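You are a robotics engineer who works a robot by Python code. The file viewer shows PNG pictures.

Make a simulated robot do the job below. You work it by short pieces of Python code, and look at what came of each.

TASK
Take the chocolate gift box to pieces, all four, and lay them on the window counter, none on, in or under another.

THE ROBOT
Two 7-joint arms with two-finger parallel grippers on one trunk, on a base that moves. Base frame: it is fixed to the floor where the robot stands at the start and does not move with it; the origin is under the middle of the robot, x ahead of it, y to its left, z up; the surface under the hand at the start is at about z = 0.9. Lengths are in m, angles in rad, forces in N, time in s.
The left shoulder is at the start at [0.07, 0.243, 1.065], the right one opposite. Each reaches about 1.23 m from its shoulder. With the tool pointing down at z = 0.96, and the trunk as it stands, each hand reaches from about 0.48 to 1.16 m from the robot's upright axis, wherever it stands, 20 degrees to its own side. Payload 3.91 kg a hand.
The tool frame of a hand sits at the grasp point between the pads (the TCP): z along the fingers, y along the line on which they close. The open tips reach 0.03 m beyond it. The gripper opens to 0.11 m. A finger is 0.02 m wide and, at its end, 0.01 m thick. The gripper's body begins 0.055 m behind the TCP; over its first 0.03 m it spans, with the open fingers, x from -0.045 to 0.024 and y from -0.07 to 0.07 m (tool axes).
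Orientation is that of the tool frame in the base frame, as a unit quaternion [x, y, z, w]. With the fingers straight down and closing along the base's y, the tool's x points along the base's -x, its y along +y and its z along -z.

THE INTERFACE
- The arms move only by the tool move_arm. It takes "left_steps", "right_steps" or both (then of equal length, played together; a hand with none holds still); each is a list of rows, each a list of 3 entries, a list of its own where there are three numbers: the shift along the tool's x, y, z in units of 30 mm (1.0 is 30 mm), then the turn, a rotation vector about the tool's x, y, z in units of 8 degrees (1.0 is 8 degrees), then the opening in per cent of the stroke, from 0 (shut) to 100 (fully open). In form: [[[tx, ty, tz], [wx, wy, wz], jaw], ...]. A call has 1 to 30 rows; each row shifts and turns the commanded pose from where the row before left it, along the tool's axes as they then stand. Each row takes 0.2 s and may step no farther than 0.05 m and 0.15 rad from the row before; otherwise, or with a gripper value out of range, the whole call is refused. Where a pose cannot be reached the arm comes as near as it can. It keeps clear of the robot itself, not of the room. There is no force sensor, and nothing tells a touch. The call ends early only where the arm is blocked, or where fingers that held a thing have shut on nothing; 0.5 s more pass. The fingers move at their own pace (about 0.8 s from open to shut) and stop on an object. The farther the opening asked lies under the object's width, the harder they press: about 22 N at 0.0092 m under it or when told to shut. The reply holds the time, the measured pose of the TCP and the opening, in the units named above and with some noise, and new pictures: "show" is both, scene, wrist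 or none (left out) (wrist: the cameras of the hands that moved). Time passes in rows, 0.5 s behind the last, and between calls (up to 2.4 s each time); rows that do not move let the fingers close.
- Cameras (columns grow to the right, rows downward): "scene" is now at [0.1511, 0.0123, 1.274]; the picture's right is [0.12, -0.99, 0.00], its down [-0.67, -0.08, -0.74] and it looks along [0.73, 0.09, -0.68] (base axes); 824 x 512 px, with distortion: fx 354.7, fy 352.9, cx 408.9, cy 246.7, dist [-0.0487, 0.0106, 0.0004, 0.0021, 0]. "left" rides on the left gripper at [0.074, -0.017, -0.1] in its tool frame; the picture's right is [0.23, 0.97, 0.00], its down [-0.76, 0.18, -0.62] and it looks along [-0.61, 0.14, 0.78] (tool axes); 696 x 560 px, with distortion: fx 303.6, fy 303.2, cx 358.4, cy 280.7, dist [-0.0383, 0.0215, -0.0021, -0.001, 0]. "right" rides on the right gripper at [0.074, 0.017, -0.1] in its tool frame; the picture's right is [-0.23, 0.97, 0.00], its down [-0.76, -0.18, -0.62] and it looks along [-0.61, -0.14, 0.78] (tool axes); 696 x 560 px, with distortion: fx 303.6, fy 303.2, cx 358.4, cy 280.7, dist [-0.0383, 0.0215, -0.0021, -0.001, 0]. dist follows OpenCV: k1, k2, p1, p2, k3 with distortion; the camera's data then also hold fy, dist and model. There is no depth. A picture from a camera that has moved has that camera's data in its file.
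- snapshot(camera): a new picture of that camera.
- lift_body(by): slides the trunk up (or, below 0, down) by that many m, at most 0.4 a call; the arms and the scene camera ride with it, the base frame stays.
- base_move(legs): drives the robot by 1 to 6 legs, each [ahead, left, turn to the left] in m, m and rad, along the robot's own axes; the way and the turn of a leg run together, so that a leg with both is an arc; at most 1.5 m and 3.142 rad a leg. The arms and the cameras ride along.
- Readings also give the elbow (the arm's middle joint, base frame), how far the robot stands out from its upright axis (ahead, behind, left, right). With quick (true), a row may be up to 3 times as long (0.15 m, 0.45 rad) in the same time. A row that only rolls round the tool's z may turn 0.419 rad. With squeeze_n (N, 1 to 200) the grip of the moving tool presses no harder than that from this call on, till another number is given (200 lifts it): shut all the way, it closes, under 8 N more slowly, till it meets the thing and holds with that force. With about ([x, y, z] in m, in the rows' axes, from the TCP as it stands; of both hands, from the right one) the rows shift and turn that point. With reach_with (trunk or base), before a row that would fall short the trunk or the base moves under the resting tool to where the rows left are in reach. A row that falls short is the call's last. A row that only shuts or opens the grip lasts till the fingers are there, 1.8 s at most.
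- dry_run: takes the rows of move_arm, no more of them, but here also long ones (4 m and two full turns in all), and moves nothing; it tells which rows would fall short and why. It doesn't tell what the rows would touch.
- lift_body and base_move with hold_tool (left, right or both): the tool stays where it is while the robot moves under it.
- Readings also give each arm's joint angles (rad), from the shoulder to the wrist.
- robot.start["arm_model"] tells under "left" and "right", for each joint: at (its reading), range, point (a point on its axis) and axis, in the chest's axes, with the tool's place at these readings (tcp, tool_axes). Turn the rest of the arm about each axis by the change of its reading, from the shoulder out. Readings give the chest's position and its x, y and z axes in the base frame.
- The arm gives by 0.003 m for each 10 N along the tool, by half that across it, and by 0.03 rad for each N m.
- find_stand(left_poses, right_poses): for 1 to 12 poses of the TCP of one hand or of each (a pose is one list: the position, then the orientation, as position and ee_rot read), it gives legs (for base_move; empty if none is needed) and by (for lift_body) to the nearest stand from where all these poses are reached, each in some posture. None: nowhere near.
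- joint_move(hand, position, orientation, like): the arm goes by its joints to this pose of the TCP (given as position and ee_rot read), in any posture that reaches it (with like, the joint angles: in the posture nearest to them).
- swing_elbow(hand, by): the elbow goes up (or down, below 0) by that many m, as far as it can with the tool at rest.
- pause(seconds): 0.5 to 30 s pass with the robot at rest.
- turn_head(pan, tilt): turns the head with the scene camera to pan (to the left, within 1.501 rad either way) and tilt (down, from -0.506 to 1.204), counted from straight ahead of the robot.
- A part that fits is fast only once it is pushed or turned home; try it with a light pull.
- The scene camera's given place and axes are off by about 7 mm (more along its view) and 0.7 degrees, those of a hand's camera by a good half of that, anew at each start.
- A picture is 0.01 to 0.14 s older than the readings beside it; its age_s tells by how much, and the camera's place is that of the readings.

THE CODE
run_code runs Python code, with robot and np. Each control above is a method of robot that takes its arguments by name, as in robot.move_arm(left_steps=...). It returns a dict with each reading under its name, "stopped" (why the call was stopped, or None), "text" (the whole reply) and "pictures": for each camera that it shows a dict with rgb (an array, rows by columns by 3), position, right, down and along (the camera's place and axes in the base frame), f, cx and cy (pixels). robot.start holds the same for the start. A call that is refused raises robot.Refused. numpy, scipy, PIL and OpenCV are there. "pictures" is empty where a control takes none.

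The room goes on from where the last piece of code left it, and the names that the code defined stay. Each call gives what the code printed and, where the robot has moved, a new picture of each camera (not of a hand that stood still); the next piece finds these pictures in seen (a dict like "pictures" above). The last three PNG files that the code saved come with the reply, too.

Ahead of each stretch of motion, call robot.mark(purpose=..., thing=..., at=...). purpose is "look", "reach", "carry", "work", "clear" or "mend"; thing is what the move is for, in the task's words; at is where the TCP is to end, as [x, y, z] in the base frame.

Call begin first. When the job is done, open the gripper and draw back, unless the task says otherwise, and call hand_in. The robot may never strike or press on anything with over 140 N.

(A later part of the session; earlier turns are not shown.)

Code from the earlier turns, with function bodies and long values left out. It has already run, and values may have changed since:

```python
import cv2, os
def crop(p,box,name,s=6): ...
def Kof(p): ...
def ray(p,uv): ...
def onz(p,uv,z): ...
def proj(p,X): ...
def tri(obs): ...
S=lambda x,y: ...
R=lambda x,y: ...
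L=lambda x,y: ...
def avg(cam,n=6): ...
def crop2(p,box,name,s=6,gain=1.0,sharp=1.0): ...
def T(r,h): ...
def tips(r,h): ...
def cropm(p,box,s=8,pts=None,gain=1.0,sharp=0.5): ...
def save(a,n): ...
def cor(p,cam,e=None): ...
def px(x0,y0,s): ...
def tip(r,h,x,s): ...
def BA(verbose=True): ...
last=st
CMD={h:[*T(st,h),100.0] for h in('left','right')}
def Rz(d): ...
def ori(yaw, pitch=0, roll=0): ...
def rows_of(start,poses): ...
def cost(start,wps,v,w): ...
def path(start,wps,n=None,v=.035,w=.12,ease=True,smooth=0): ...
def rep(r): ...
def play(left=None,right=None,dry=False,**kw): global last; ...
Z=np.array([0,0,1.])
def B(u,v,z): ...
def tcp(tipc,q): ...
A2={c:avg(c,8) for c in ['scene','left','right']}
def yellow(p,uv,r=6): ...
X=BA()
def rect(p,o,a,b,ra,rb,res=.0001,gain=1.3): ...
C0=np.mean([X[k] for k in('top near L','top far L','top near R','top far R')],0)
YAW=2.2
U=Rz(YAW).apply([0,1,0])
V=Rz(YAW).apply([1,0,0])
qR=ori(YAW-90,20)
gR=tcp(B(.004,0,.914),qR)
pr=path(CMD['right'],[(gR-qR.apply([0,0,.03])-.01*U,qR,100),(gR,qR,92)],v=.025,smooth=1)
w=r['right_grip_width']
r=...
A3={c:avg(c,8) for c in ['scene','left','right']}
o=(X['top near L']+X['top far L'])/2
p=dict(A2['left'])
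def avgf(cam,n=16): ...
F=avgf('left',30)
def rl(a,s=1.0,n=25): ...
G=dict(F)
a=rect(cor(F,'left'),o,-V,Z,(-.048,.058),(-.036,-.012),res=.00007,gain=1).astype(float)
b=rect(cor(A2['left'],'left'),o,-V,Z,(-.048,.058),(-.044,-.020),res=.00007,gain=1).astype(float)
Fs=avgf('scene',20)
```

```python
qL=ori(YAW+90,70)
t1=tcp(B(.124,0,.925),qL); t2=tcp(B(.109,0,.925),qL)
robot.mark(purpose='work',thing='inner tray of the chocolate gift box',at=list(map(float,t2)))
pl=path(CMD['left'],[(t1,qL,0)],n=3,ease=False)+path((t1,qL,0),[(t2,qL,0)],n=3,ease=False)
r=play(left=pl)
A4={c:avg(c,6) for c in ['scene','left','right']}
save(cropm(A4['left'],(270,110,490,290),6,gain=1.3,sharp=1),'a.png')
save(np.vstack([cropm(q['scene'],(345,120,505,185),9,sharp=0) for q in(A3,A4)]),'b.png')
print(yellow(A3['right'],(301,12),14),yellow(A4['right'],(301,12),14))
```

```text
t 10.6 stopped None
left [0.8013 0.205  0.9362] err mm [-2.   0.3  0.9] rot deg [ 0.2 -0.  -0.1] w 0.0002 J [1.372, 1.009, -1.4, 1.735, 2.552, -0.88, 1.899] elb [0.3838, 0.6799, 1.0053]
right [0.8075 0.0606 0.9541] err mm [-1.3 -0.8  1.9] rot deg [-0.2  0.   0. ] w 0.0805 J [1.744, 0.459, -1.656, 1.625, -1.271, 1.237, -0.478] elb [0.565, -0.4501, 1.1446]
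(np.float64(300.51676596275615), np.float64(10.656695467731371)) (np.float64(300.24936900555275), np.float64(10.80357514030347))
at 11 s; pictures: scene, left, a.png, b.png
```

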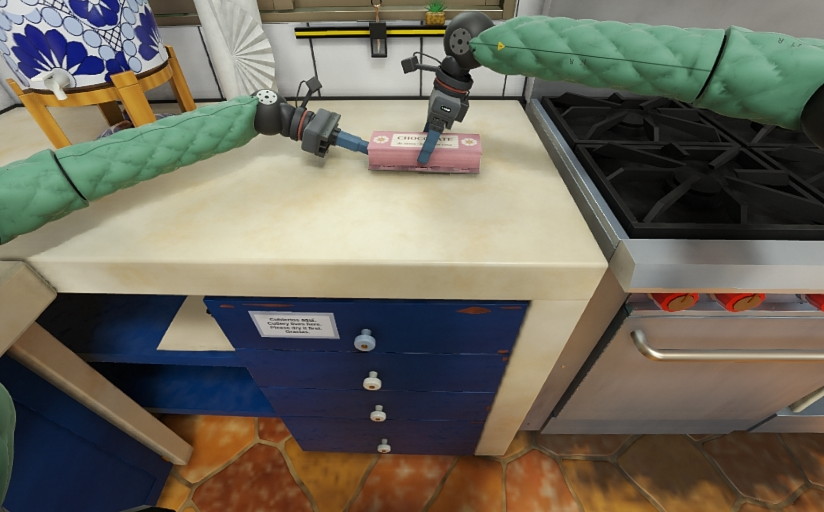

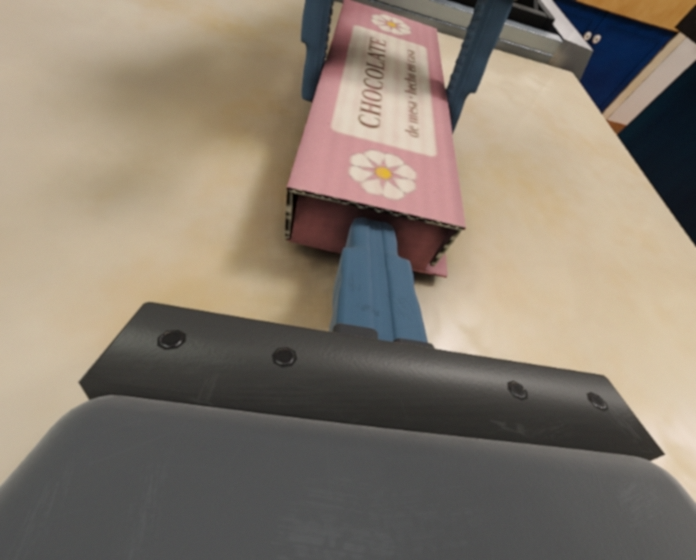

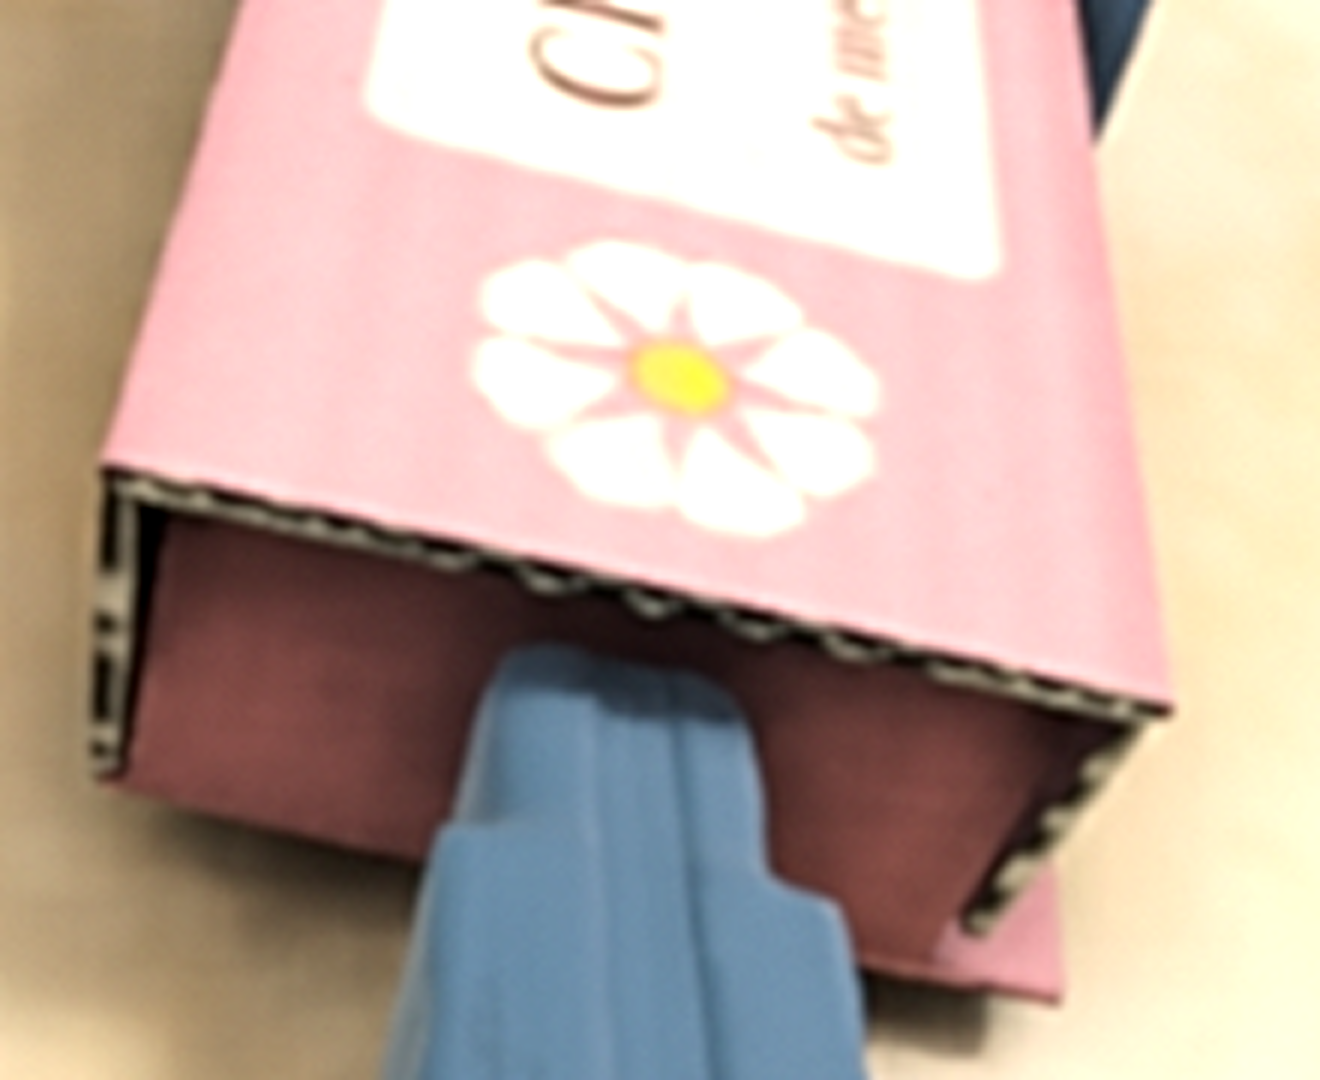

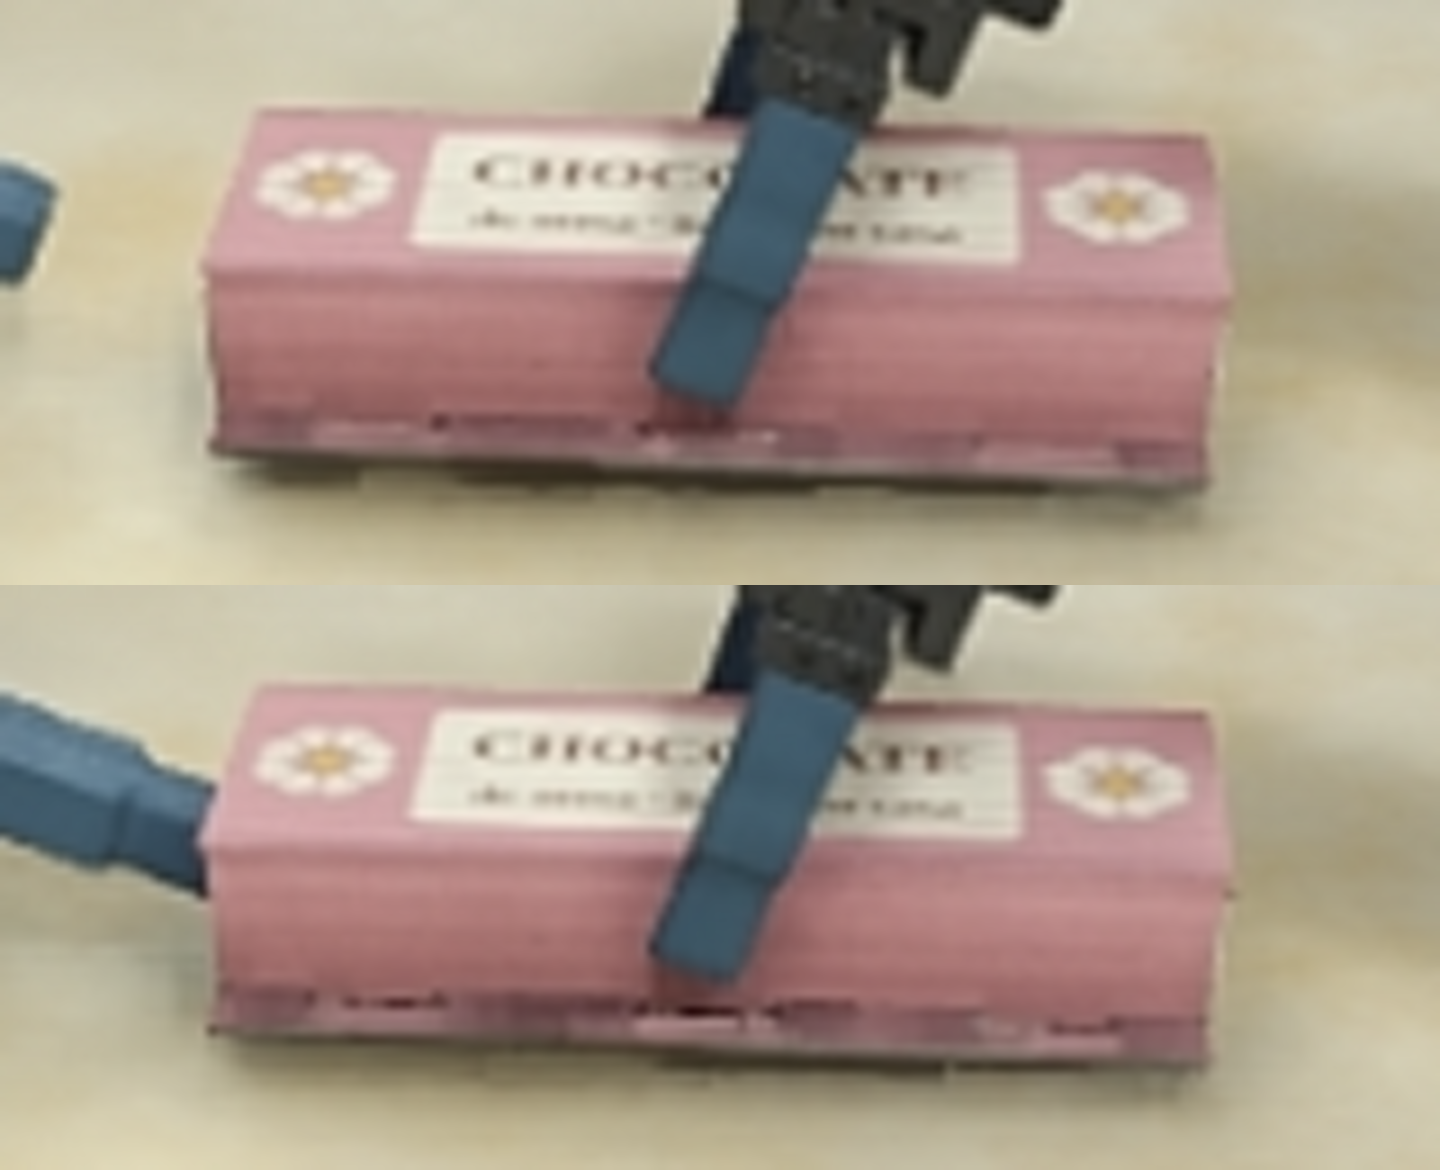

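```python
F4=avgf('left',20)
G=dict(F4);G['rgb']=rl(F4['rgb'],.9,15)
save(cropm(G,(275,170,475,290),8,gain=1.7,sharp=0),'a.png')
save(np.vstack([rect(cor(q,'left'),o,-V,Z,(-.055,.065),(-.04,.02),gain=1.6) for q in(F,F4)]),'b.png')
Fs4=avgf('scene',12)
save(np.vstack([cropm(q,(360,150,490,182),12,gain=1.3,sharp=0) for q in(A2['scene'],Fs,Fs4)]),'c.png')
print(last['text'])
```

```text
t: 10.6
left_position: [0.8013, 0.205, 0.9362]
left_ee_rot: [0.59, -0.569, 0.412, 0.397]
left_grip_width: 0.0002
left_joint angles: [1.372, 1.009, -1.4, 1.735, 2.552, -0.88, 1.899]
left_elbow: [0.3838, 0.6799, 1.0053]
right_position: [0.8075, 0.0606, 0.9541]
right_ee_rot: [0.683, 0.71, 0.119, -0.124]
right_grip_width: 0.0805
right_joint angles: [1.744, 0.459, -1.656, 1.625, -1.271, 1.237, -0.478]
right_elbow: [0.565, -0.4501, 1.1446]
left joints allow a turn about the tool's z of: [5.236, -1.222]
trunk travel left (down, up): [-0.51, 0.43]
robot x, y, heading: [-0.0011, 0.0001, -0.003]
stands out: [0.871, 0.27, 0.771, 0.529]
chest position: [0.0097, 0.0027, 1.0618]
chest axes: [[0.9999, 0.0, -0.0107], [0.0, 1.0, -0.0023], [0.0107, 0.0023, 0.9999]]
head pan, tilt: [0.117, 0.733]
at 11 s; pictures: a.png, b.png, c.png
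```

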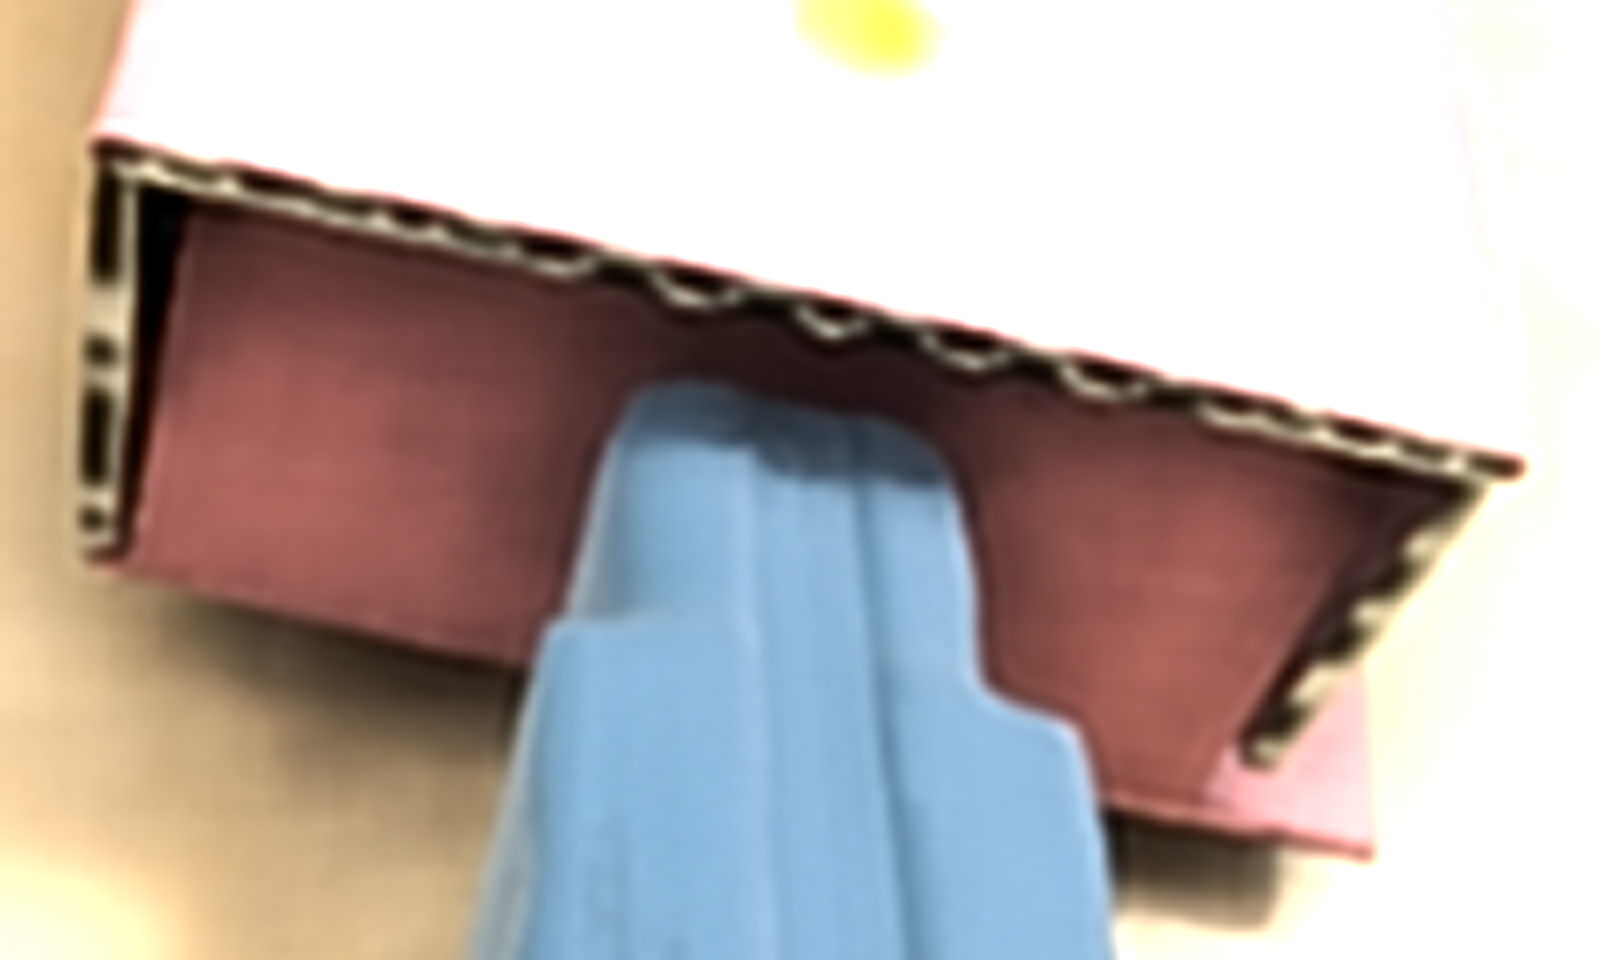

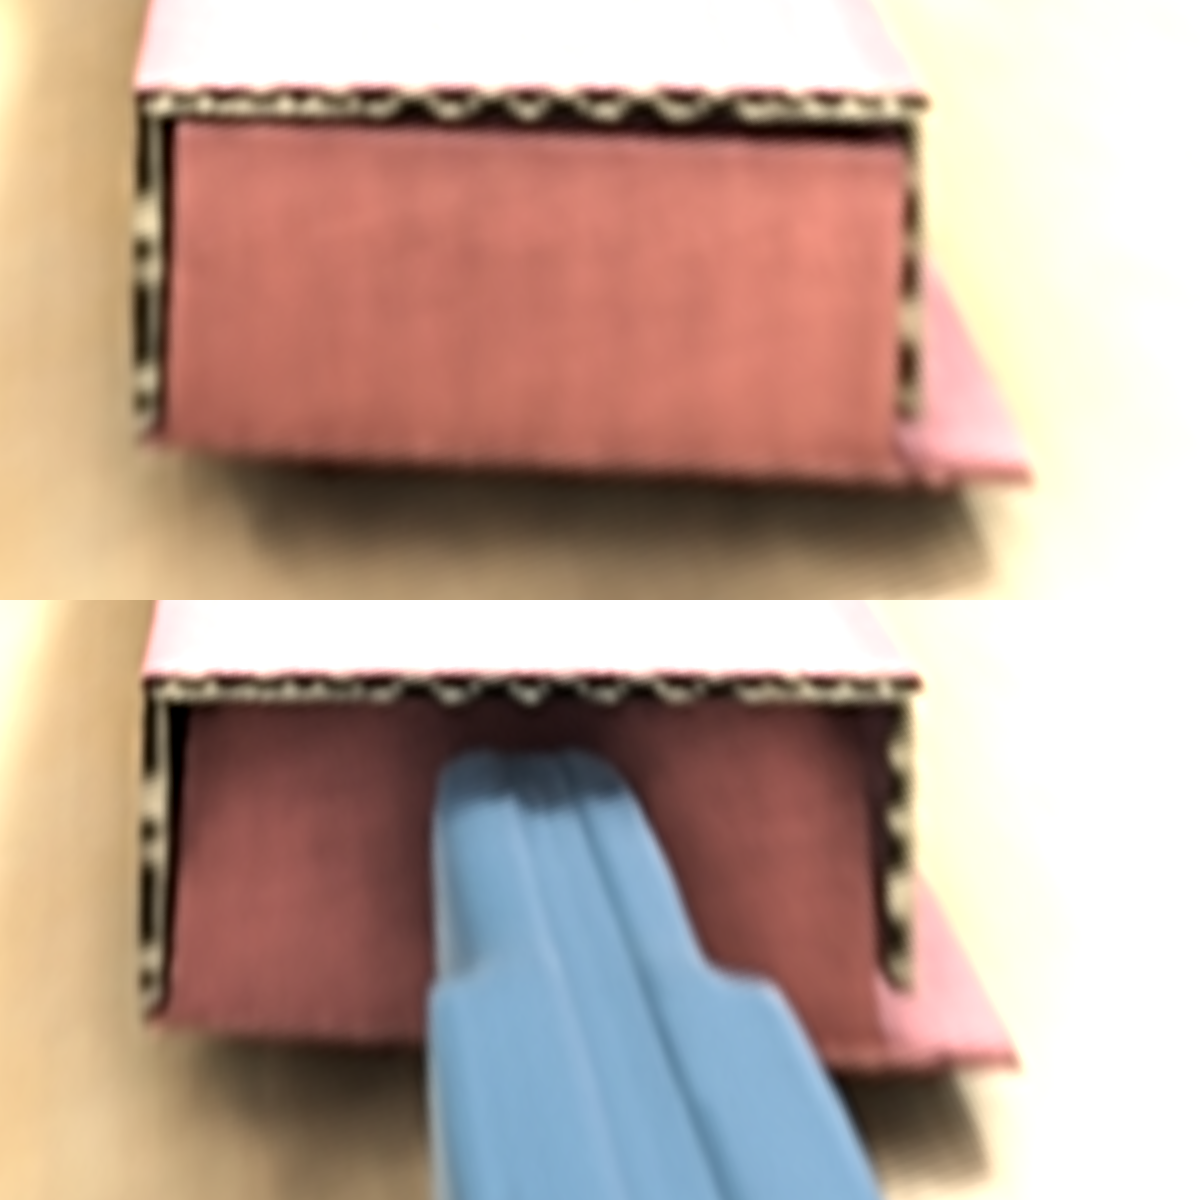

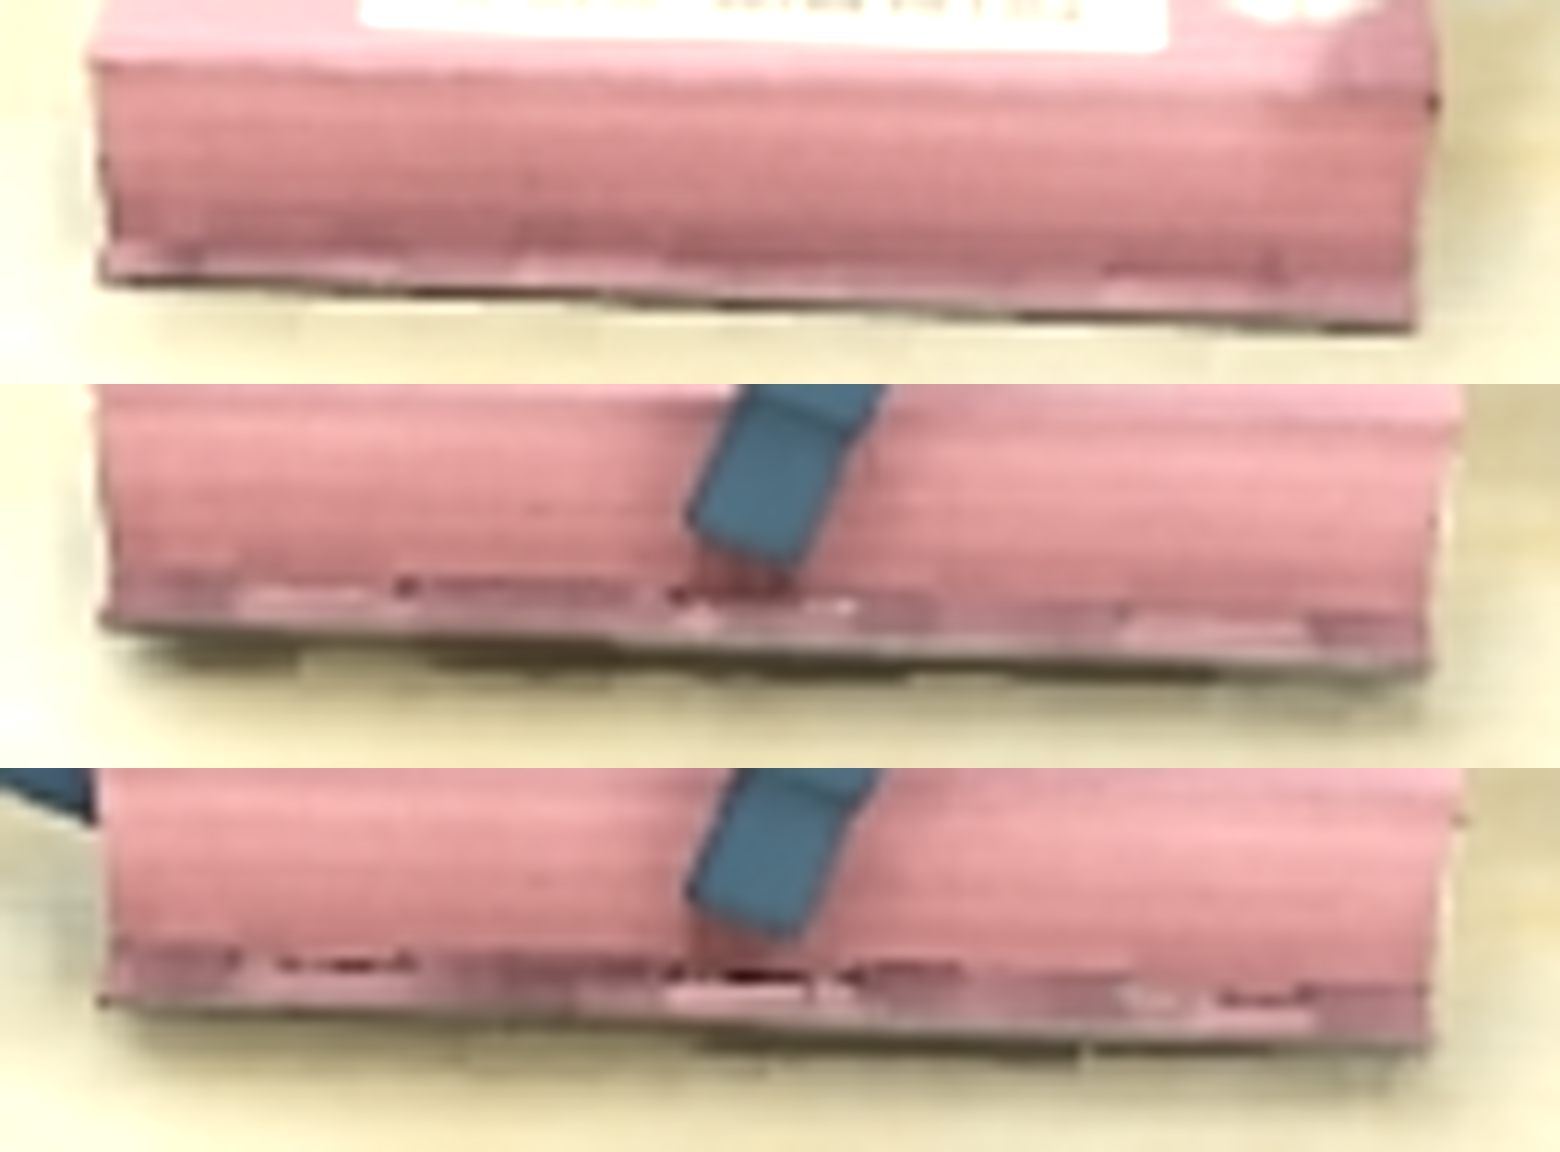

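```python
t3=tcp(B(.138,.012,.925),qL)
robot.mark(purpose='clear',thing='end wall of the chocolate gift box',at=list(map(float,t3)))
r=play(left=path(CMD['left'],[(tcp(B(.12,0,.925),qL),qL,0),(t3,qL,0)],n=3))
F5=avgf('left',16)
G=dict(F5);G['rgb']=rl(F5['rgb'],.9,15)
c=proj(cor(F5,'left'),o)[0].astype(int)
save(cropm(G,(c[0]-100,c[1]-60,c[0]+100,c[1]+70),8,gain=1.6,sharp=0),'a.png')
save(np.vstack([rect(cor(q,'left'),o,-V,Z,(-.055,.065),(-.04,.02),gain=1.6) for q in(F,F5)]),'b.png')
```

```text
t 11.6 stopped None
left [0.8125 0.2337 0.9371] err mm [-1.7 -0.4  1.8] rot deg [ 0.1 -0.1 -0.1] w 0.0002 J [1.361, 1.023, -1.382, 1.689, 2.573, -0.934, 1.864] elb [0.3758, 0.6854, 1.0049]
right [0.8076 0.0608 0.9545] err mm [-1.2 -0.6  2.3] rot deg [-0.1 -0.  -0.1] w 0.0805 J [1.742, 0.459, -1.658, 1.627, -1.272, 1.234, -0.476] elb [0.5651, -0.4512, 1.1469]
at 12 s; pictures: scene, left, a.png, b.png
```

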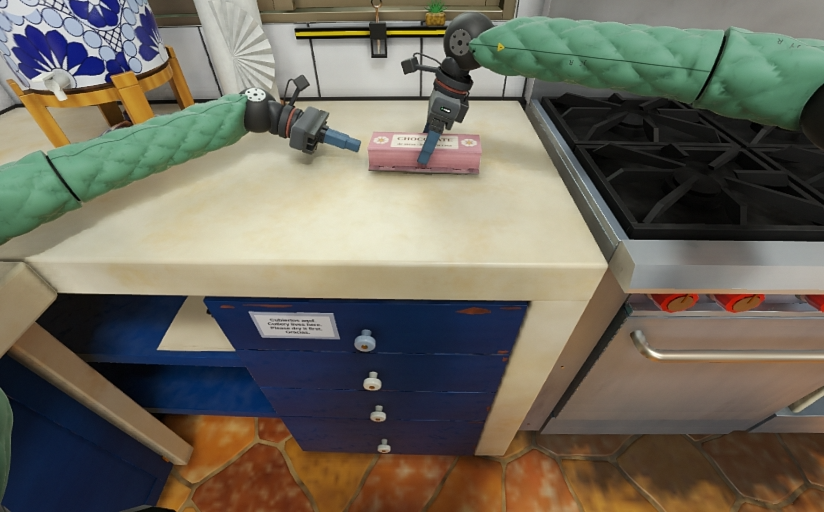

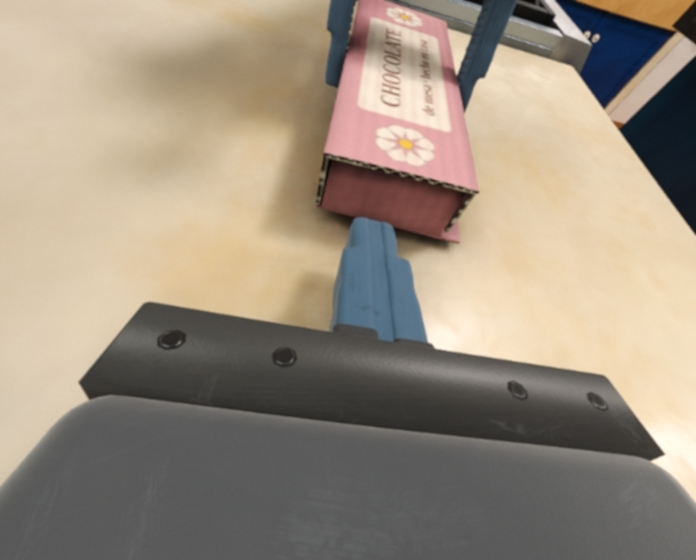

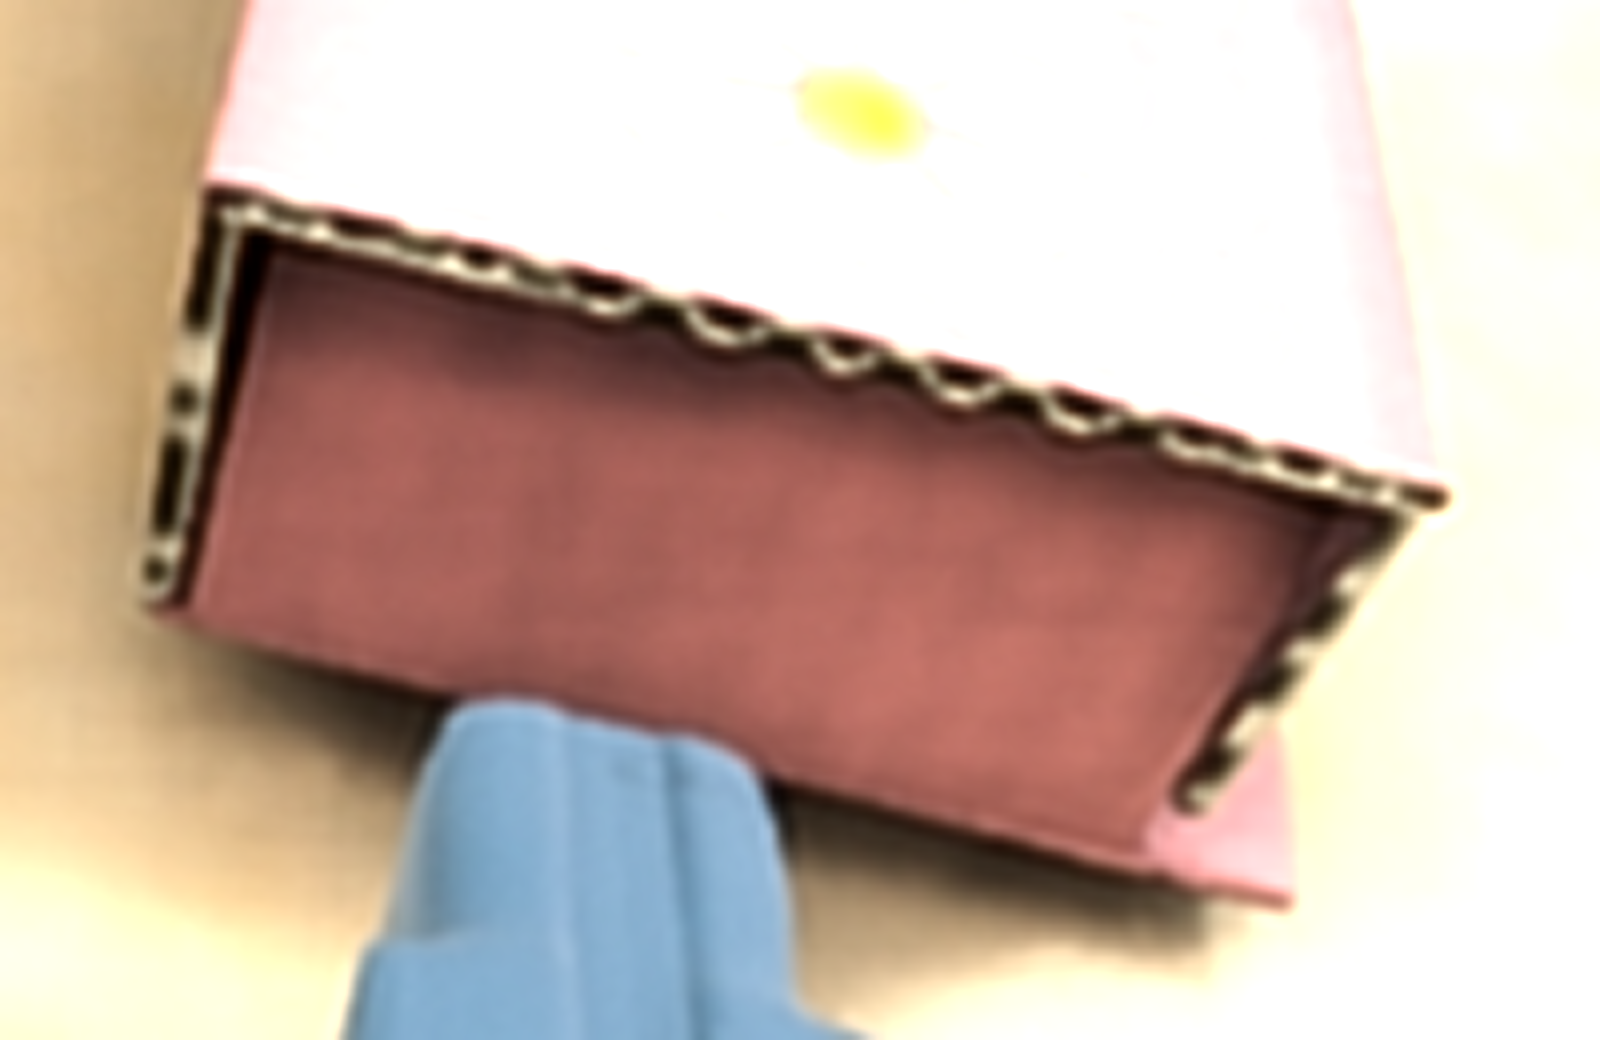

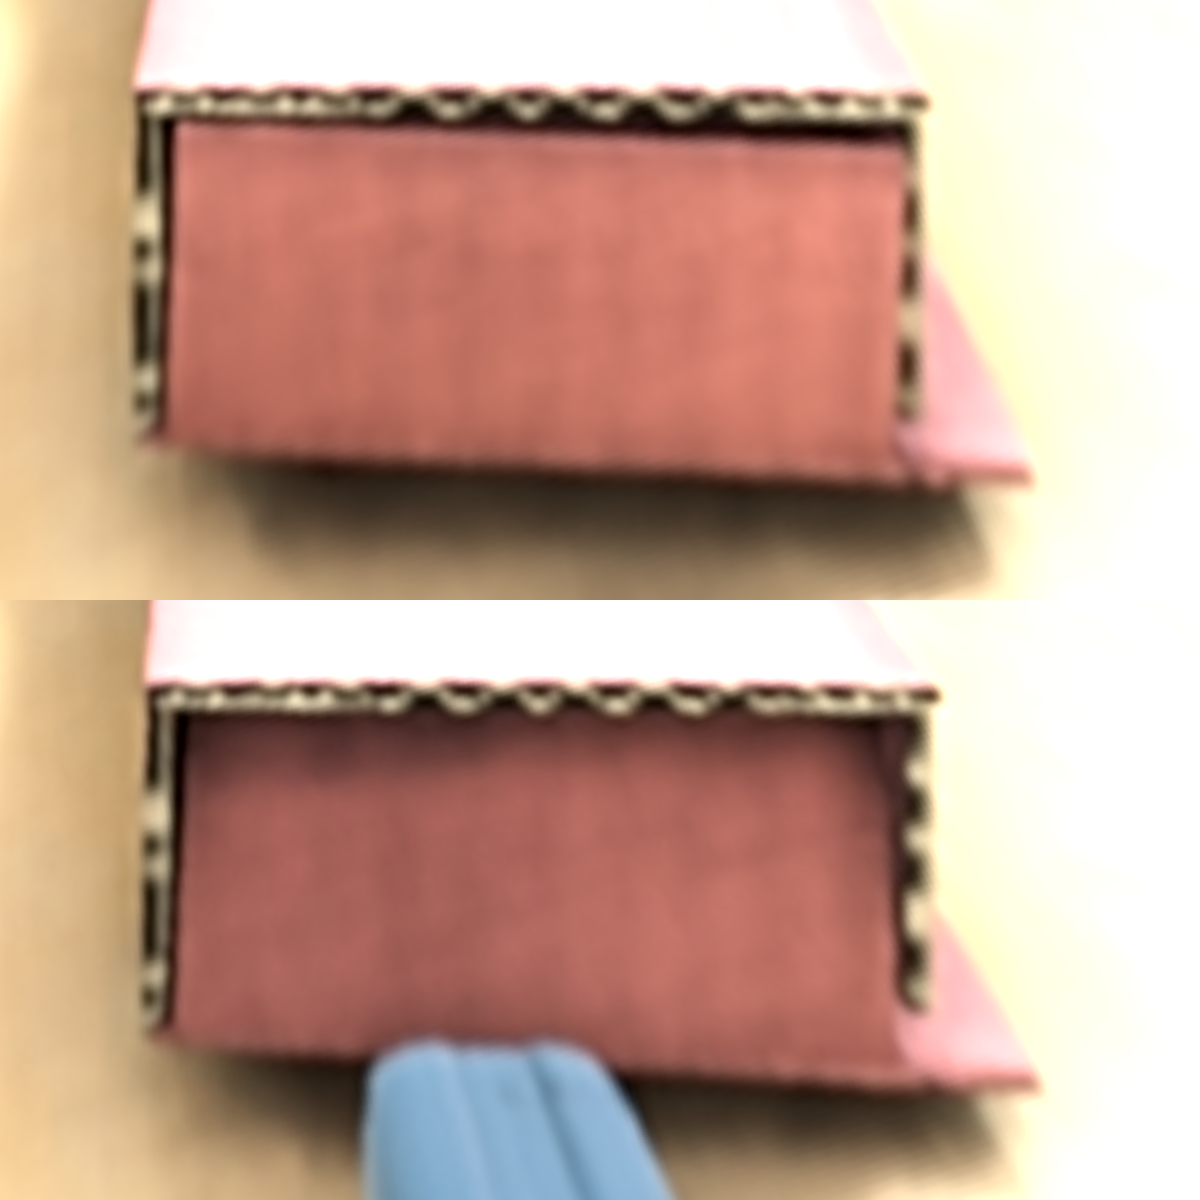

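```python
qL2=ori(YAW+90-10,70)
t4=tcp(B(.085,.088,.925),qL2)
pl=path(CMD['left'],[(tcp(B(.135,.07,.925),qL),qL,0),(t4,qL2,0)],v=.025,smooth=1)
r=play(left=pl,dry=True)
robot.mark(purpose='look',thing='far edge of the chocolate gift box',at=list(map(float,t4)))
r=play(left=pl)
F6=avgf('left',20)
G=dict(F6);G['rgb']=rl(F6['rgb'],.9,15)
c=proj(cor(F6,'left'),B(.03,.04,.925))[0].astype(int);print(c)
save(cropm(G,(c[0]-100,0,min(696,c[0]+180),330),4,gain=1.5,sharp=0),'a.png')
save(rect(cor(F6,'left'),B(0,.0395,.948),U,Z,(-.125,.125),(-.06,.01),res=.00016,gain=2),'b.png')
```

```text
6 every row is in reach
t 13.3 stopped stopped in row 6 (left hand): the arm was blocked; the commanded pose is now the measured one
left [0.8885 0.1982 0.9366] err mm [-8.5 14.3  1.3] rot deg [-0.   0.3  2.4] w 0.0002 J [1.312, 0.813, -1.26, 1.419, 2.519, -1.162, 1.831] elb [0.4582, 0.6127, 0.974]
right [0.8074 0.0604 0.9552] err mm [-1.4 -1.   3. ] rot deg [-0.2 -0.1 -0.2] w 0.0805 J [1.742, 0.459, -1.658, 1.627, -1.272, 1.234, -0.476] elb [0.5651, -0.4512, 1.1469]
t: 13.3
left_position: [0.8885, 0.1982, 0.9366]
left_ee_rot: [-0.552, 0.605, -0.385, -0.426]
left_grip_width: 0.0002
left_joint angles: [1.312, 0.813, -1.26, 1.419, 2.519, -1.162, 1.831]
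left_elbow: [0.4582, 0.6127, 0.974]
right_position: [0.8074, 0.0604, 0.9552]
right_ee_rot: [0.684, 0.709, 0.12, -0.123]
right_grip_width: 0.0805
right_joint angles: [1.742, 0.459, -1.658, 1.627, -1.272, 1.234, -0.476]
right_elbow: [0.5651, -0.4512, 1.1469]
left joints allow a turn about the tool's z of: [5.061, -1.396]
trunk travel left (down, up): [-0.51, 0.43]
robot x, y, heading: [-0.0011, 0.0002, -0.003]
stands out: [0.969, 0.27, 0.705, 0.529]
chest position: [0.0108, 0.0021, 1.0647]
chest axes: [[0.9999, 0.0, -0.0106], [0.0, 1.0, -0.0018], [0.0106, 0.0018, 0.9999]]
head pan, tilt: [0.117, 0.733]
stopped in row 6 (left hand): the arm was blocked; the commanded pose is now the measured one
[427 158]
at 13 s; pictures: scene, left, a.png, b.png
```

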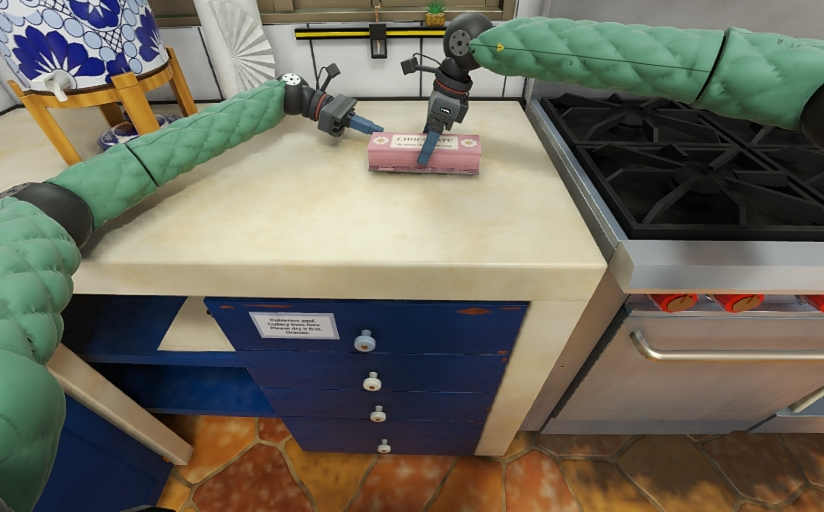

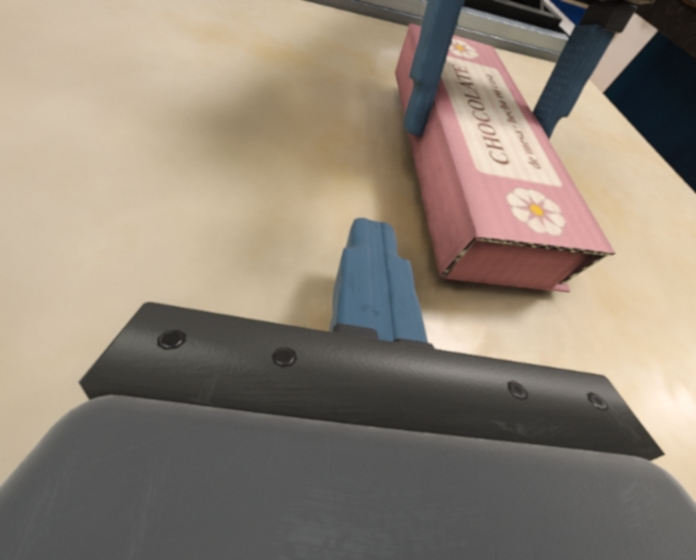

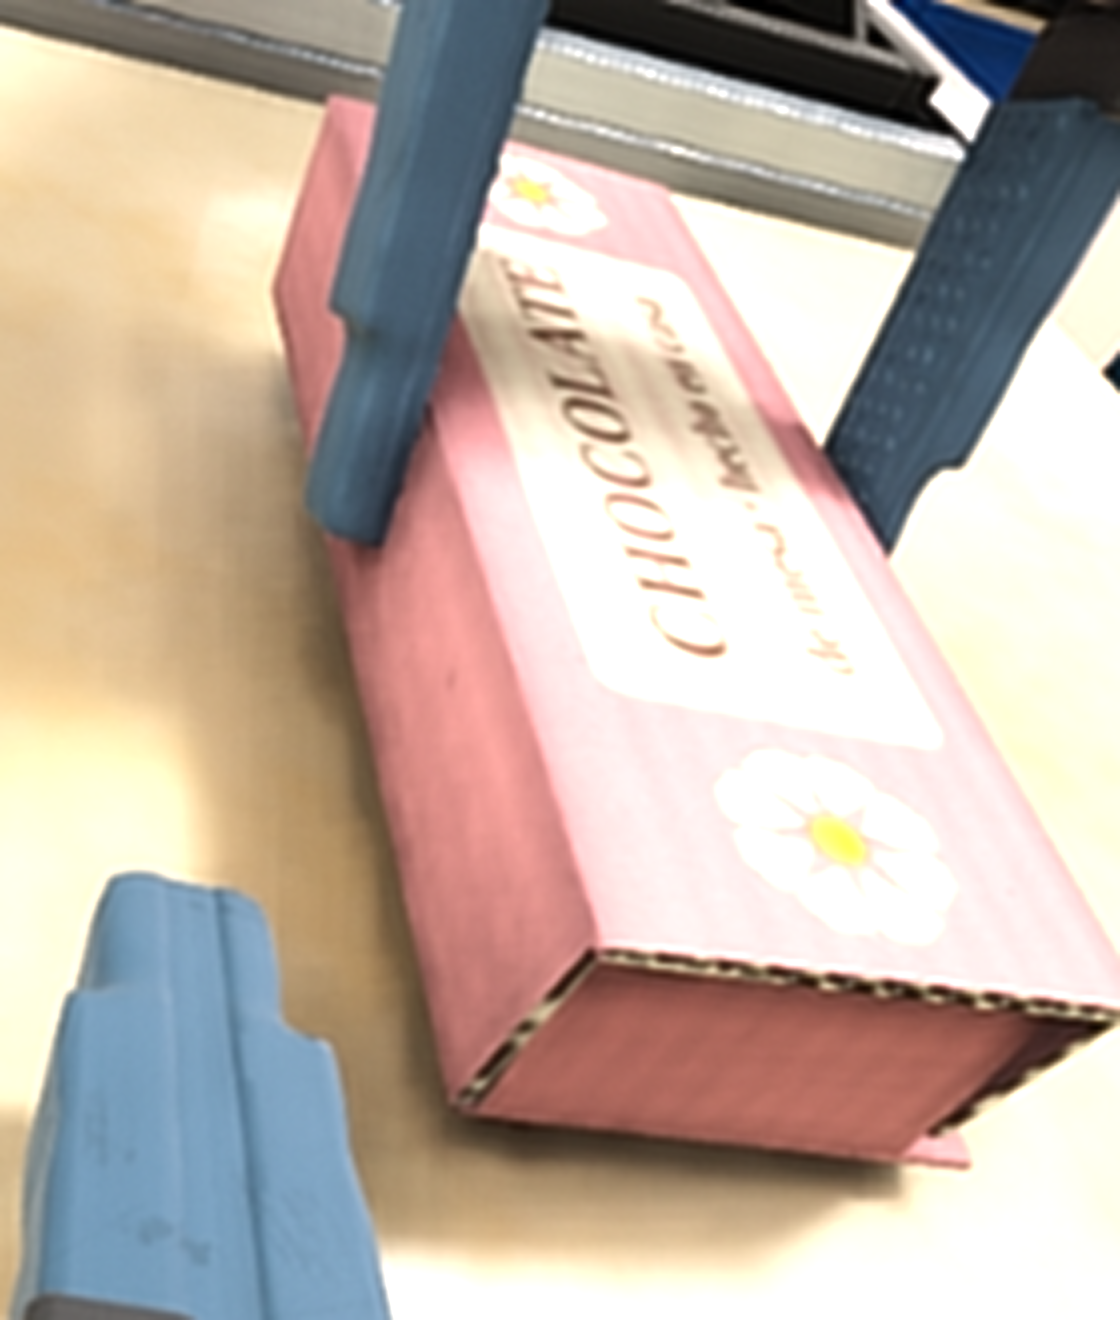

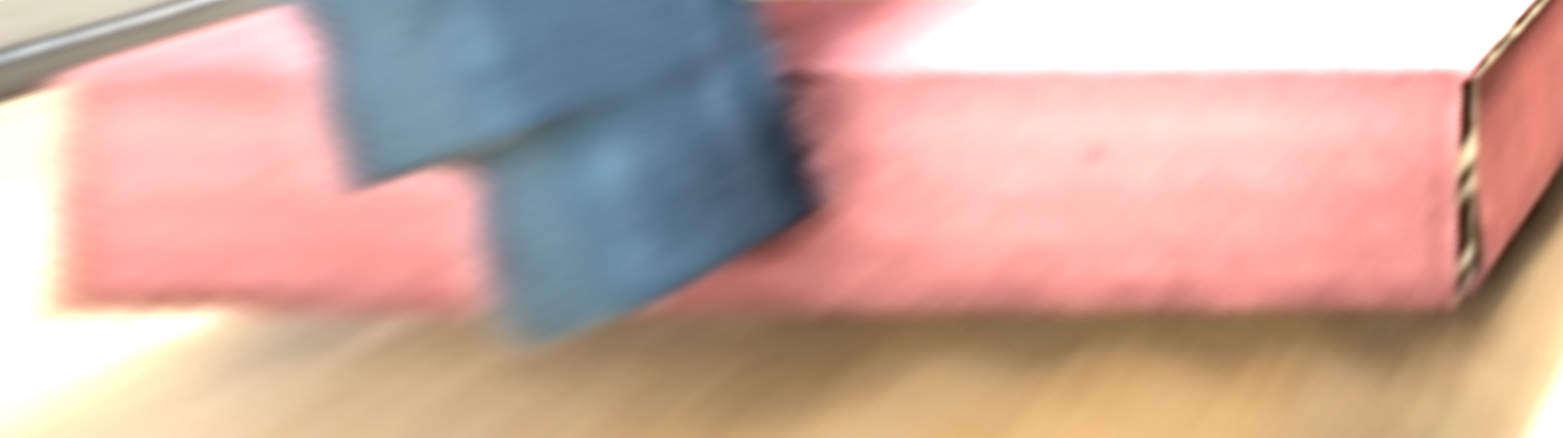

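```python
CMD['left']=[*T(last,'left'),0]
robot.mark(purpose='mend',thing='left elbow off the window counter',at=list(map(float,CMD['left'][0])))
r=robot.swing_elbow(hand='left',by=.16); last=r; rep(r); print(r['text'][-300:])
F7=avgf('left',20)
save(np.vstack([rect(cor(q,'left'),o,-V,Z,(-.055,.065),(-.04,.02),gain=1.6) for q in(F6,F7)]),'b.png')
G=dict(F7);G['rgb']=rl(F7['rgb'],.9,15)
save(cropm(G,(425,210,625,310),8,gain=1.6,sharp=0),'a.png')
Fs7=avgf('scene',12)
save(np.vstack([cropm(q,(360,150,490,182),12,gain=1.3,sharp=0) for q in(Fs,Fs4,Fs7)]),'c.png')
```

```text
t 14.9 stopped None
left [0.8888 0.1986 0.9365] err mm [ 0.3  0.4 -0.1] rot deg [-0.2  0.1 -0.1] w 0.0002 J [1.599, 0.831, -1.716, 1.421, 2.843, -1.066, 1.62] elb [0.461, 0.6187, 1.07]
right [0.8079 0.0607 0.955 ] err mm [-0.9 -0.7  2.8] rot deg [-0.1 -0.  -0.1] w 0.0805 J [1.74, 0.459, -1.656, 1.628, -1.276, 1.236, -0.475] elb [0.5657, -0.4512, 1.1496]
.1496]
trunk travel left (down, up): [-0.51, 0.43]
robot x, y, heading: [-0.0011, 0.0001, -0.003]
stands out: [0.964, 0.27, 0.707, 0.529]
chest position: [0.0125, 0.0012, 1.0654]
chest axes: [[0.9999, 0.0001, -0.0115], [-0.0001, 1.0, -0.0021], [0.0115, 0.0021, 0.9999]]
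head pan, tilt: [0.117, 0.733]
at 15 s; pictures: scene, b.png, a.png, c.png
```

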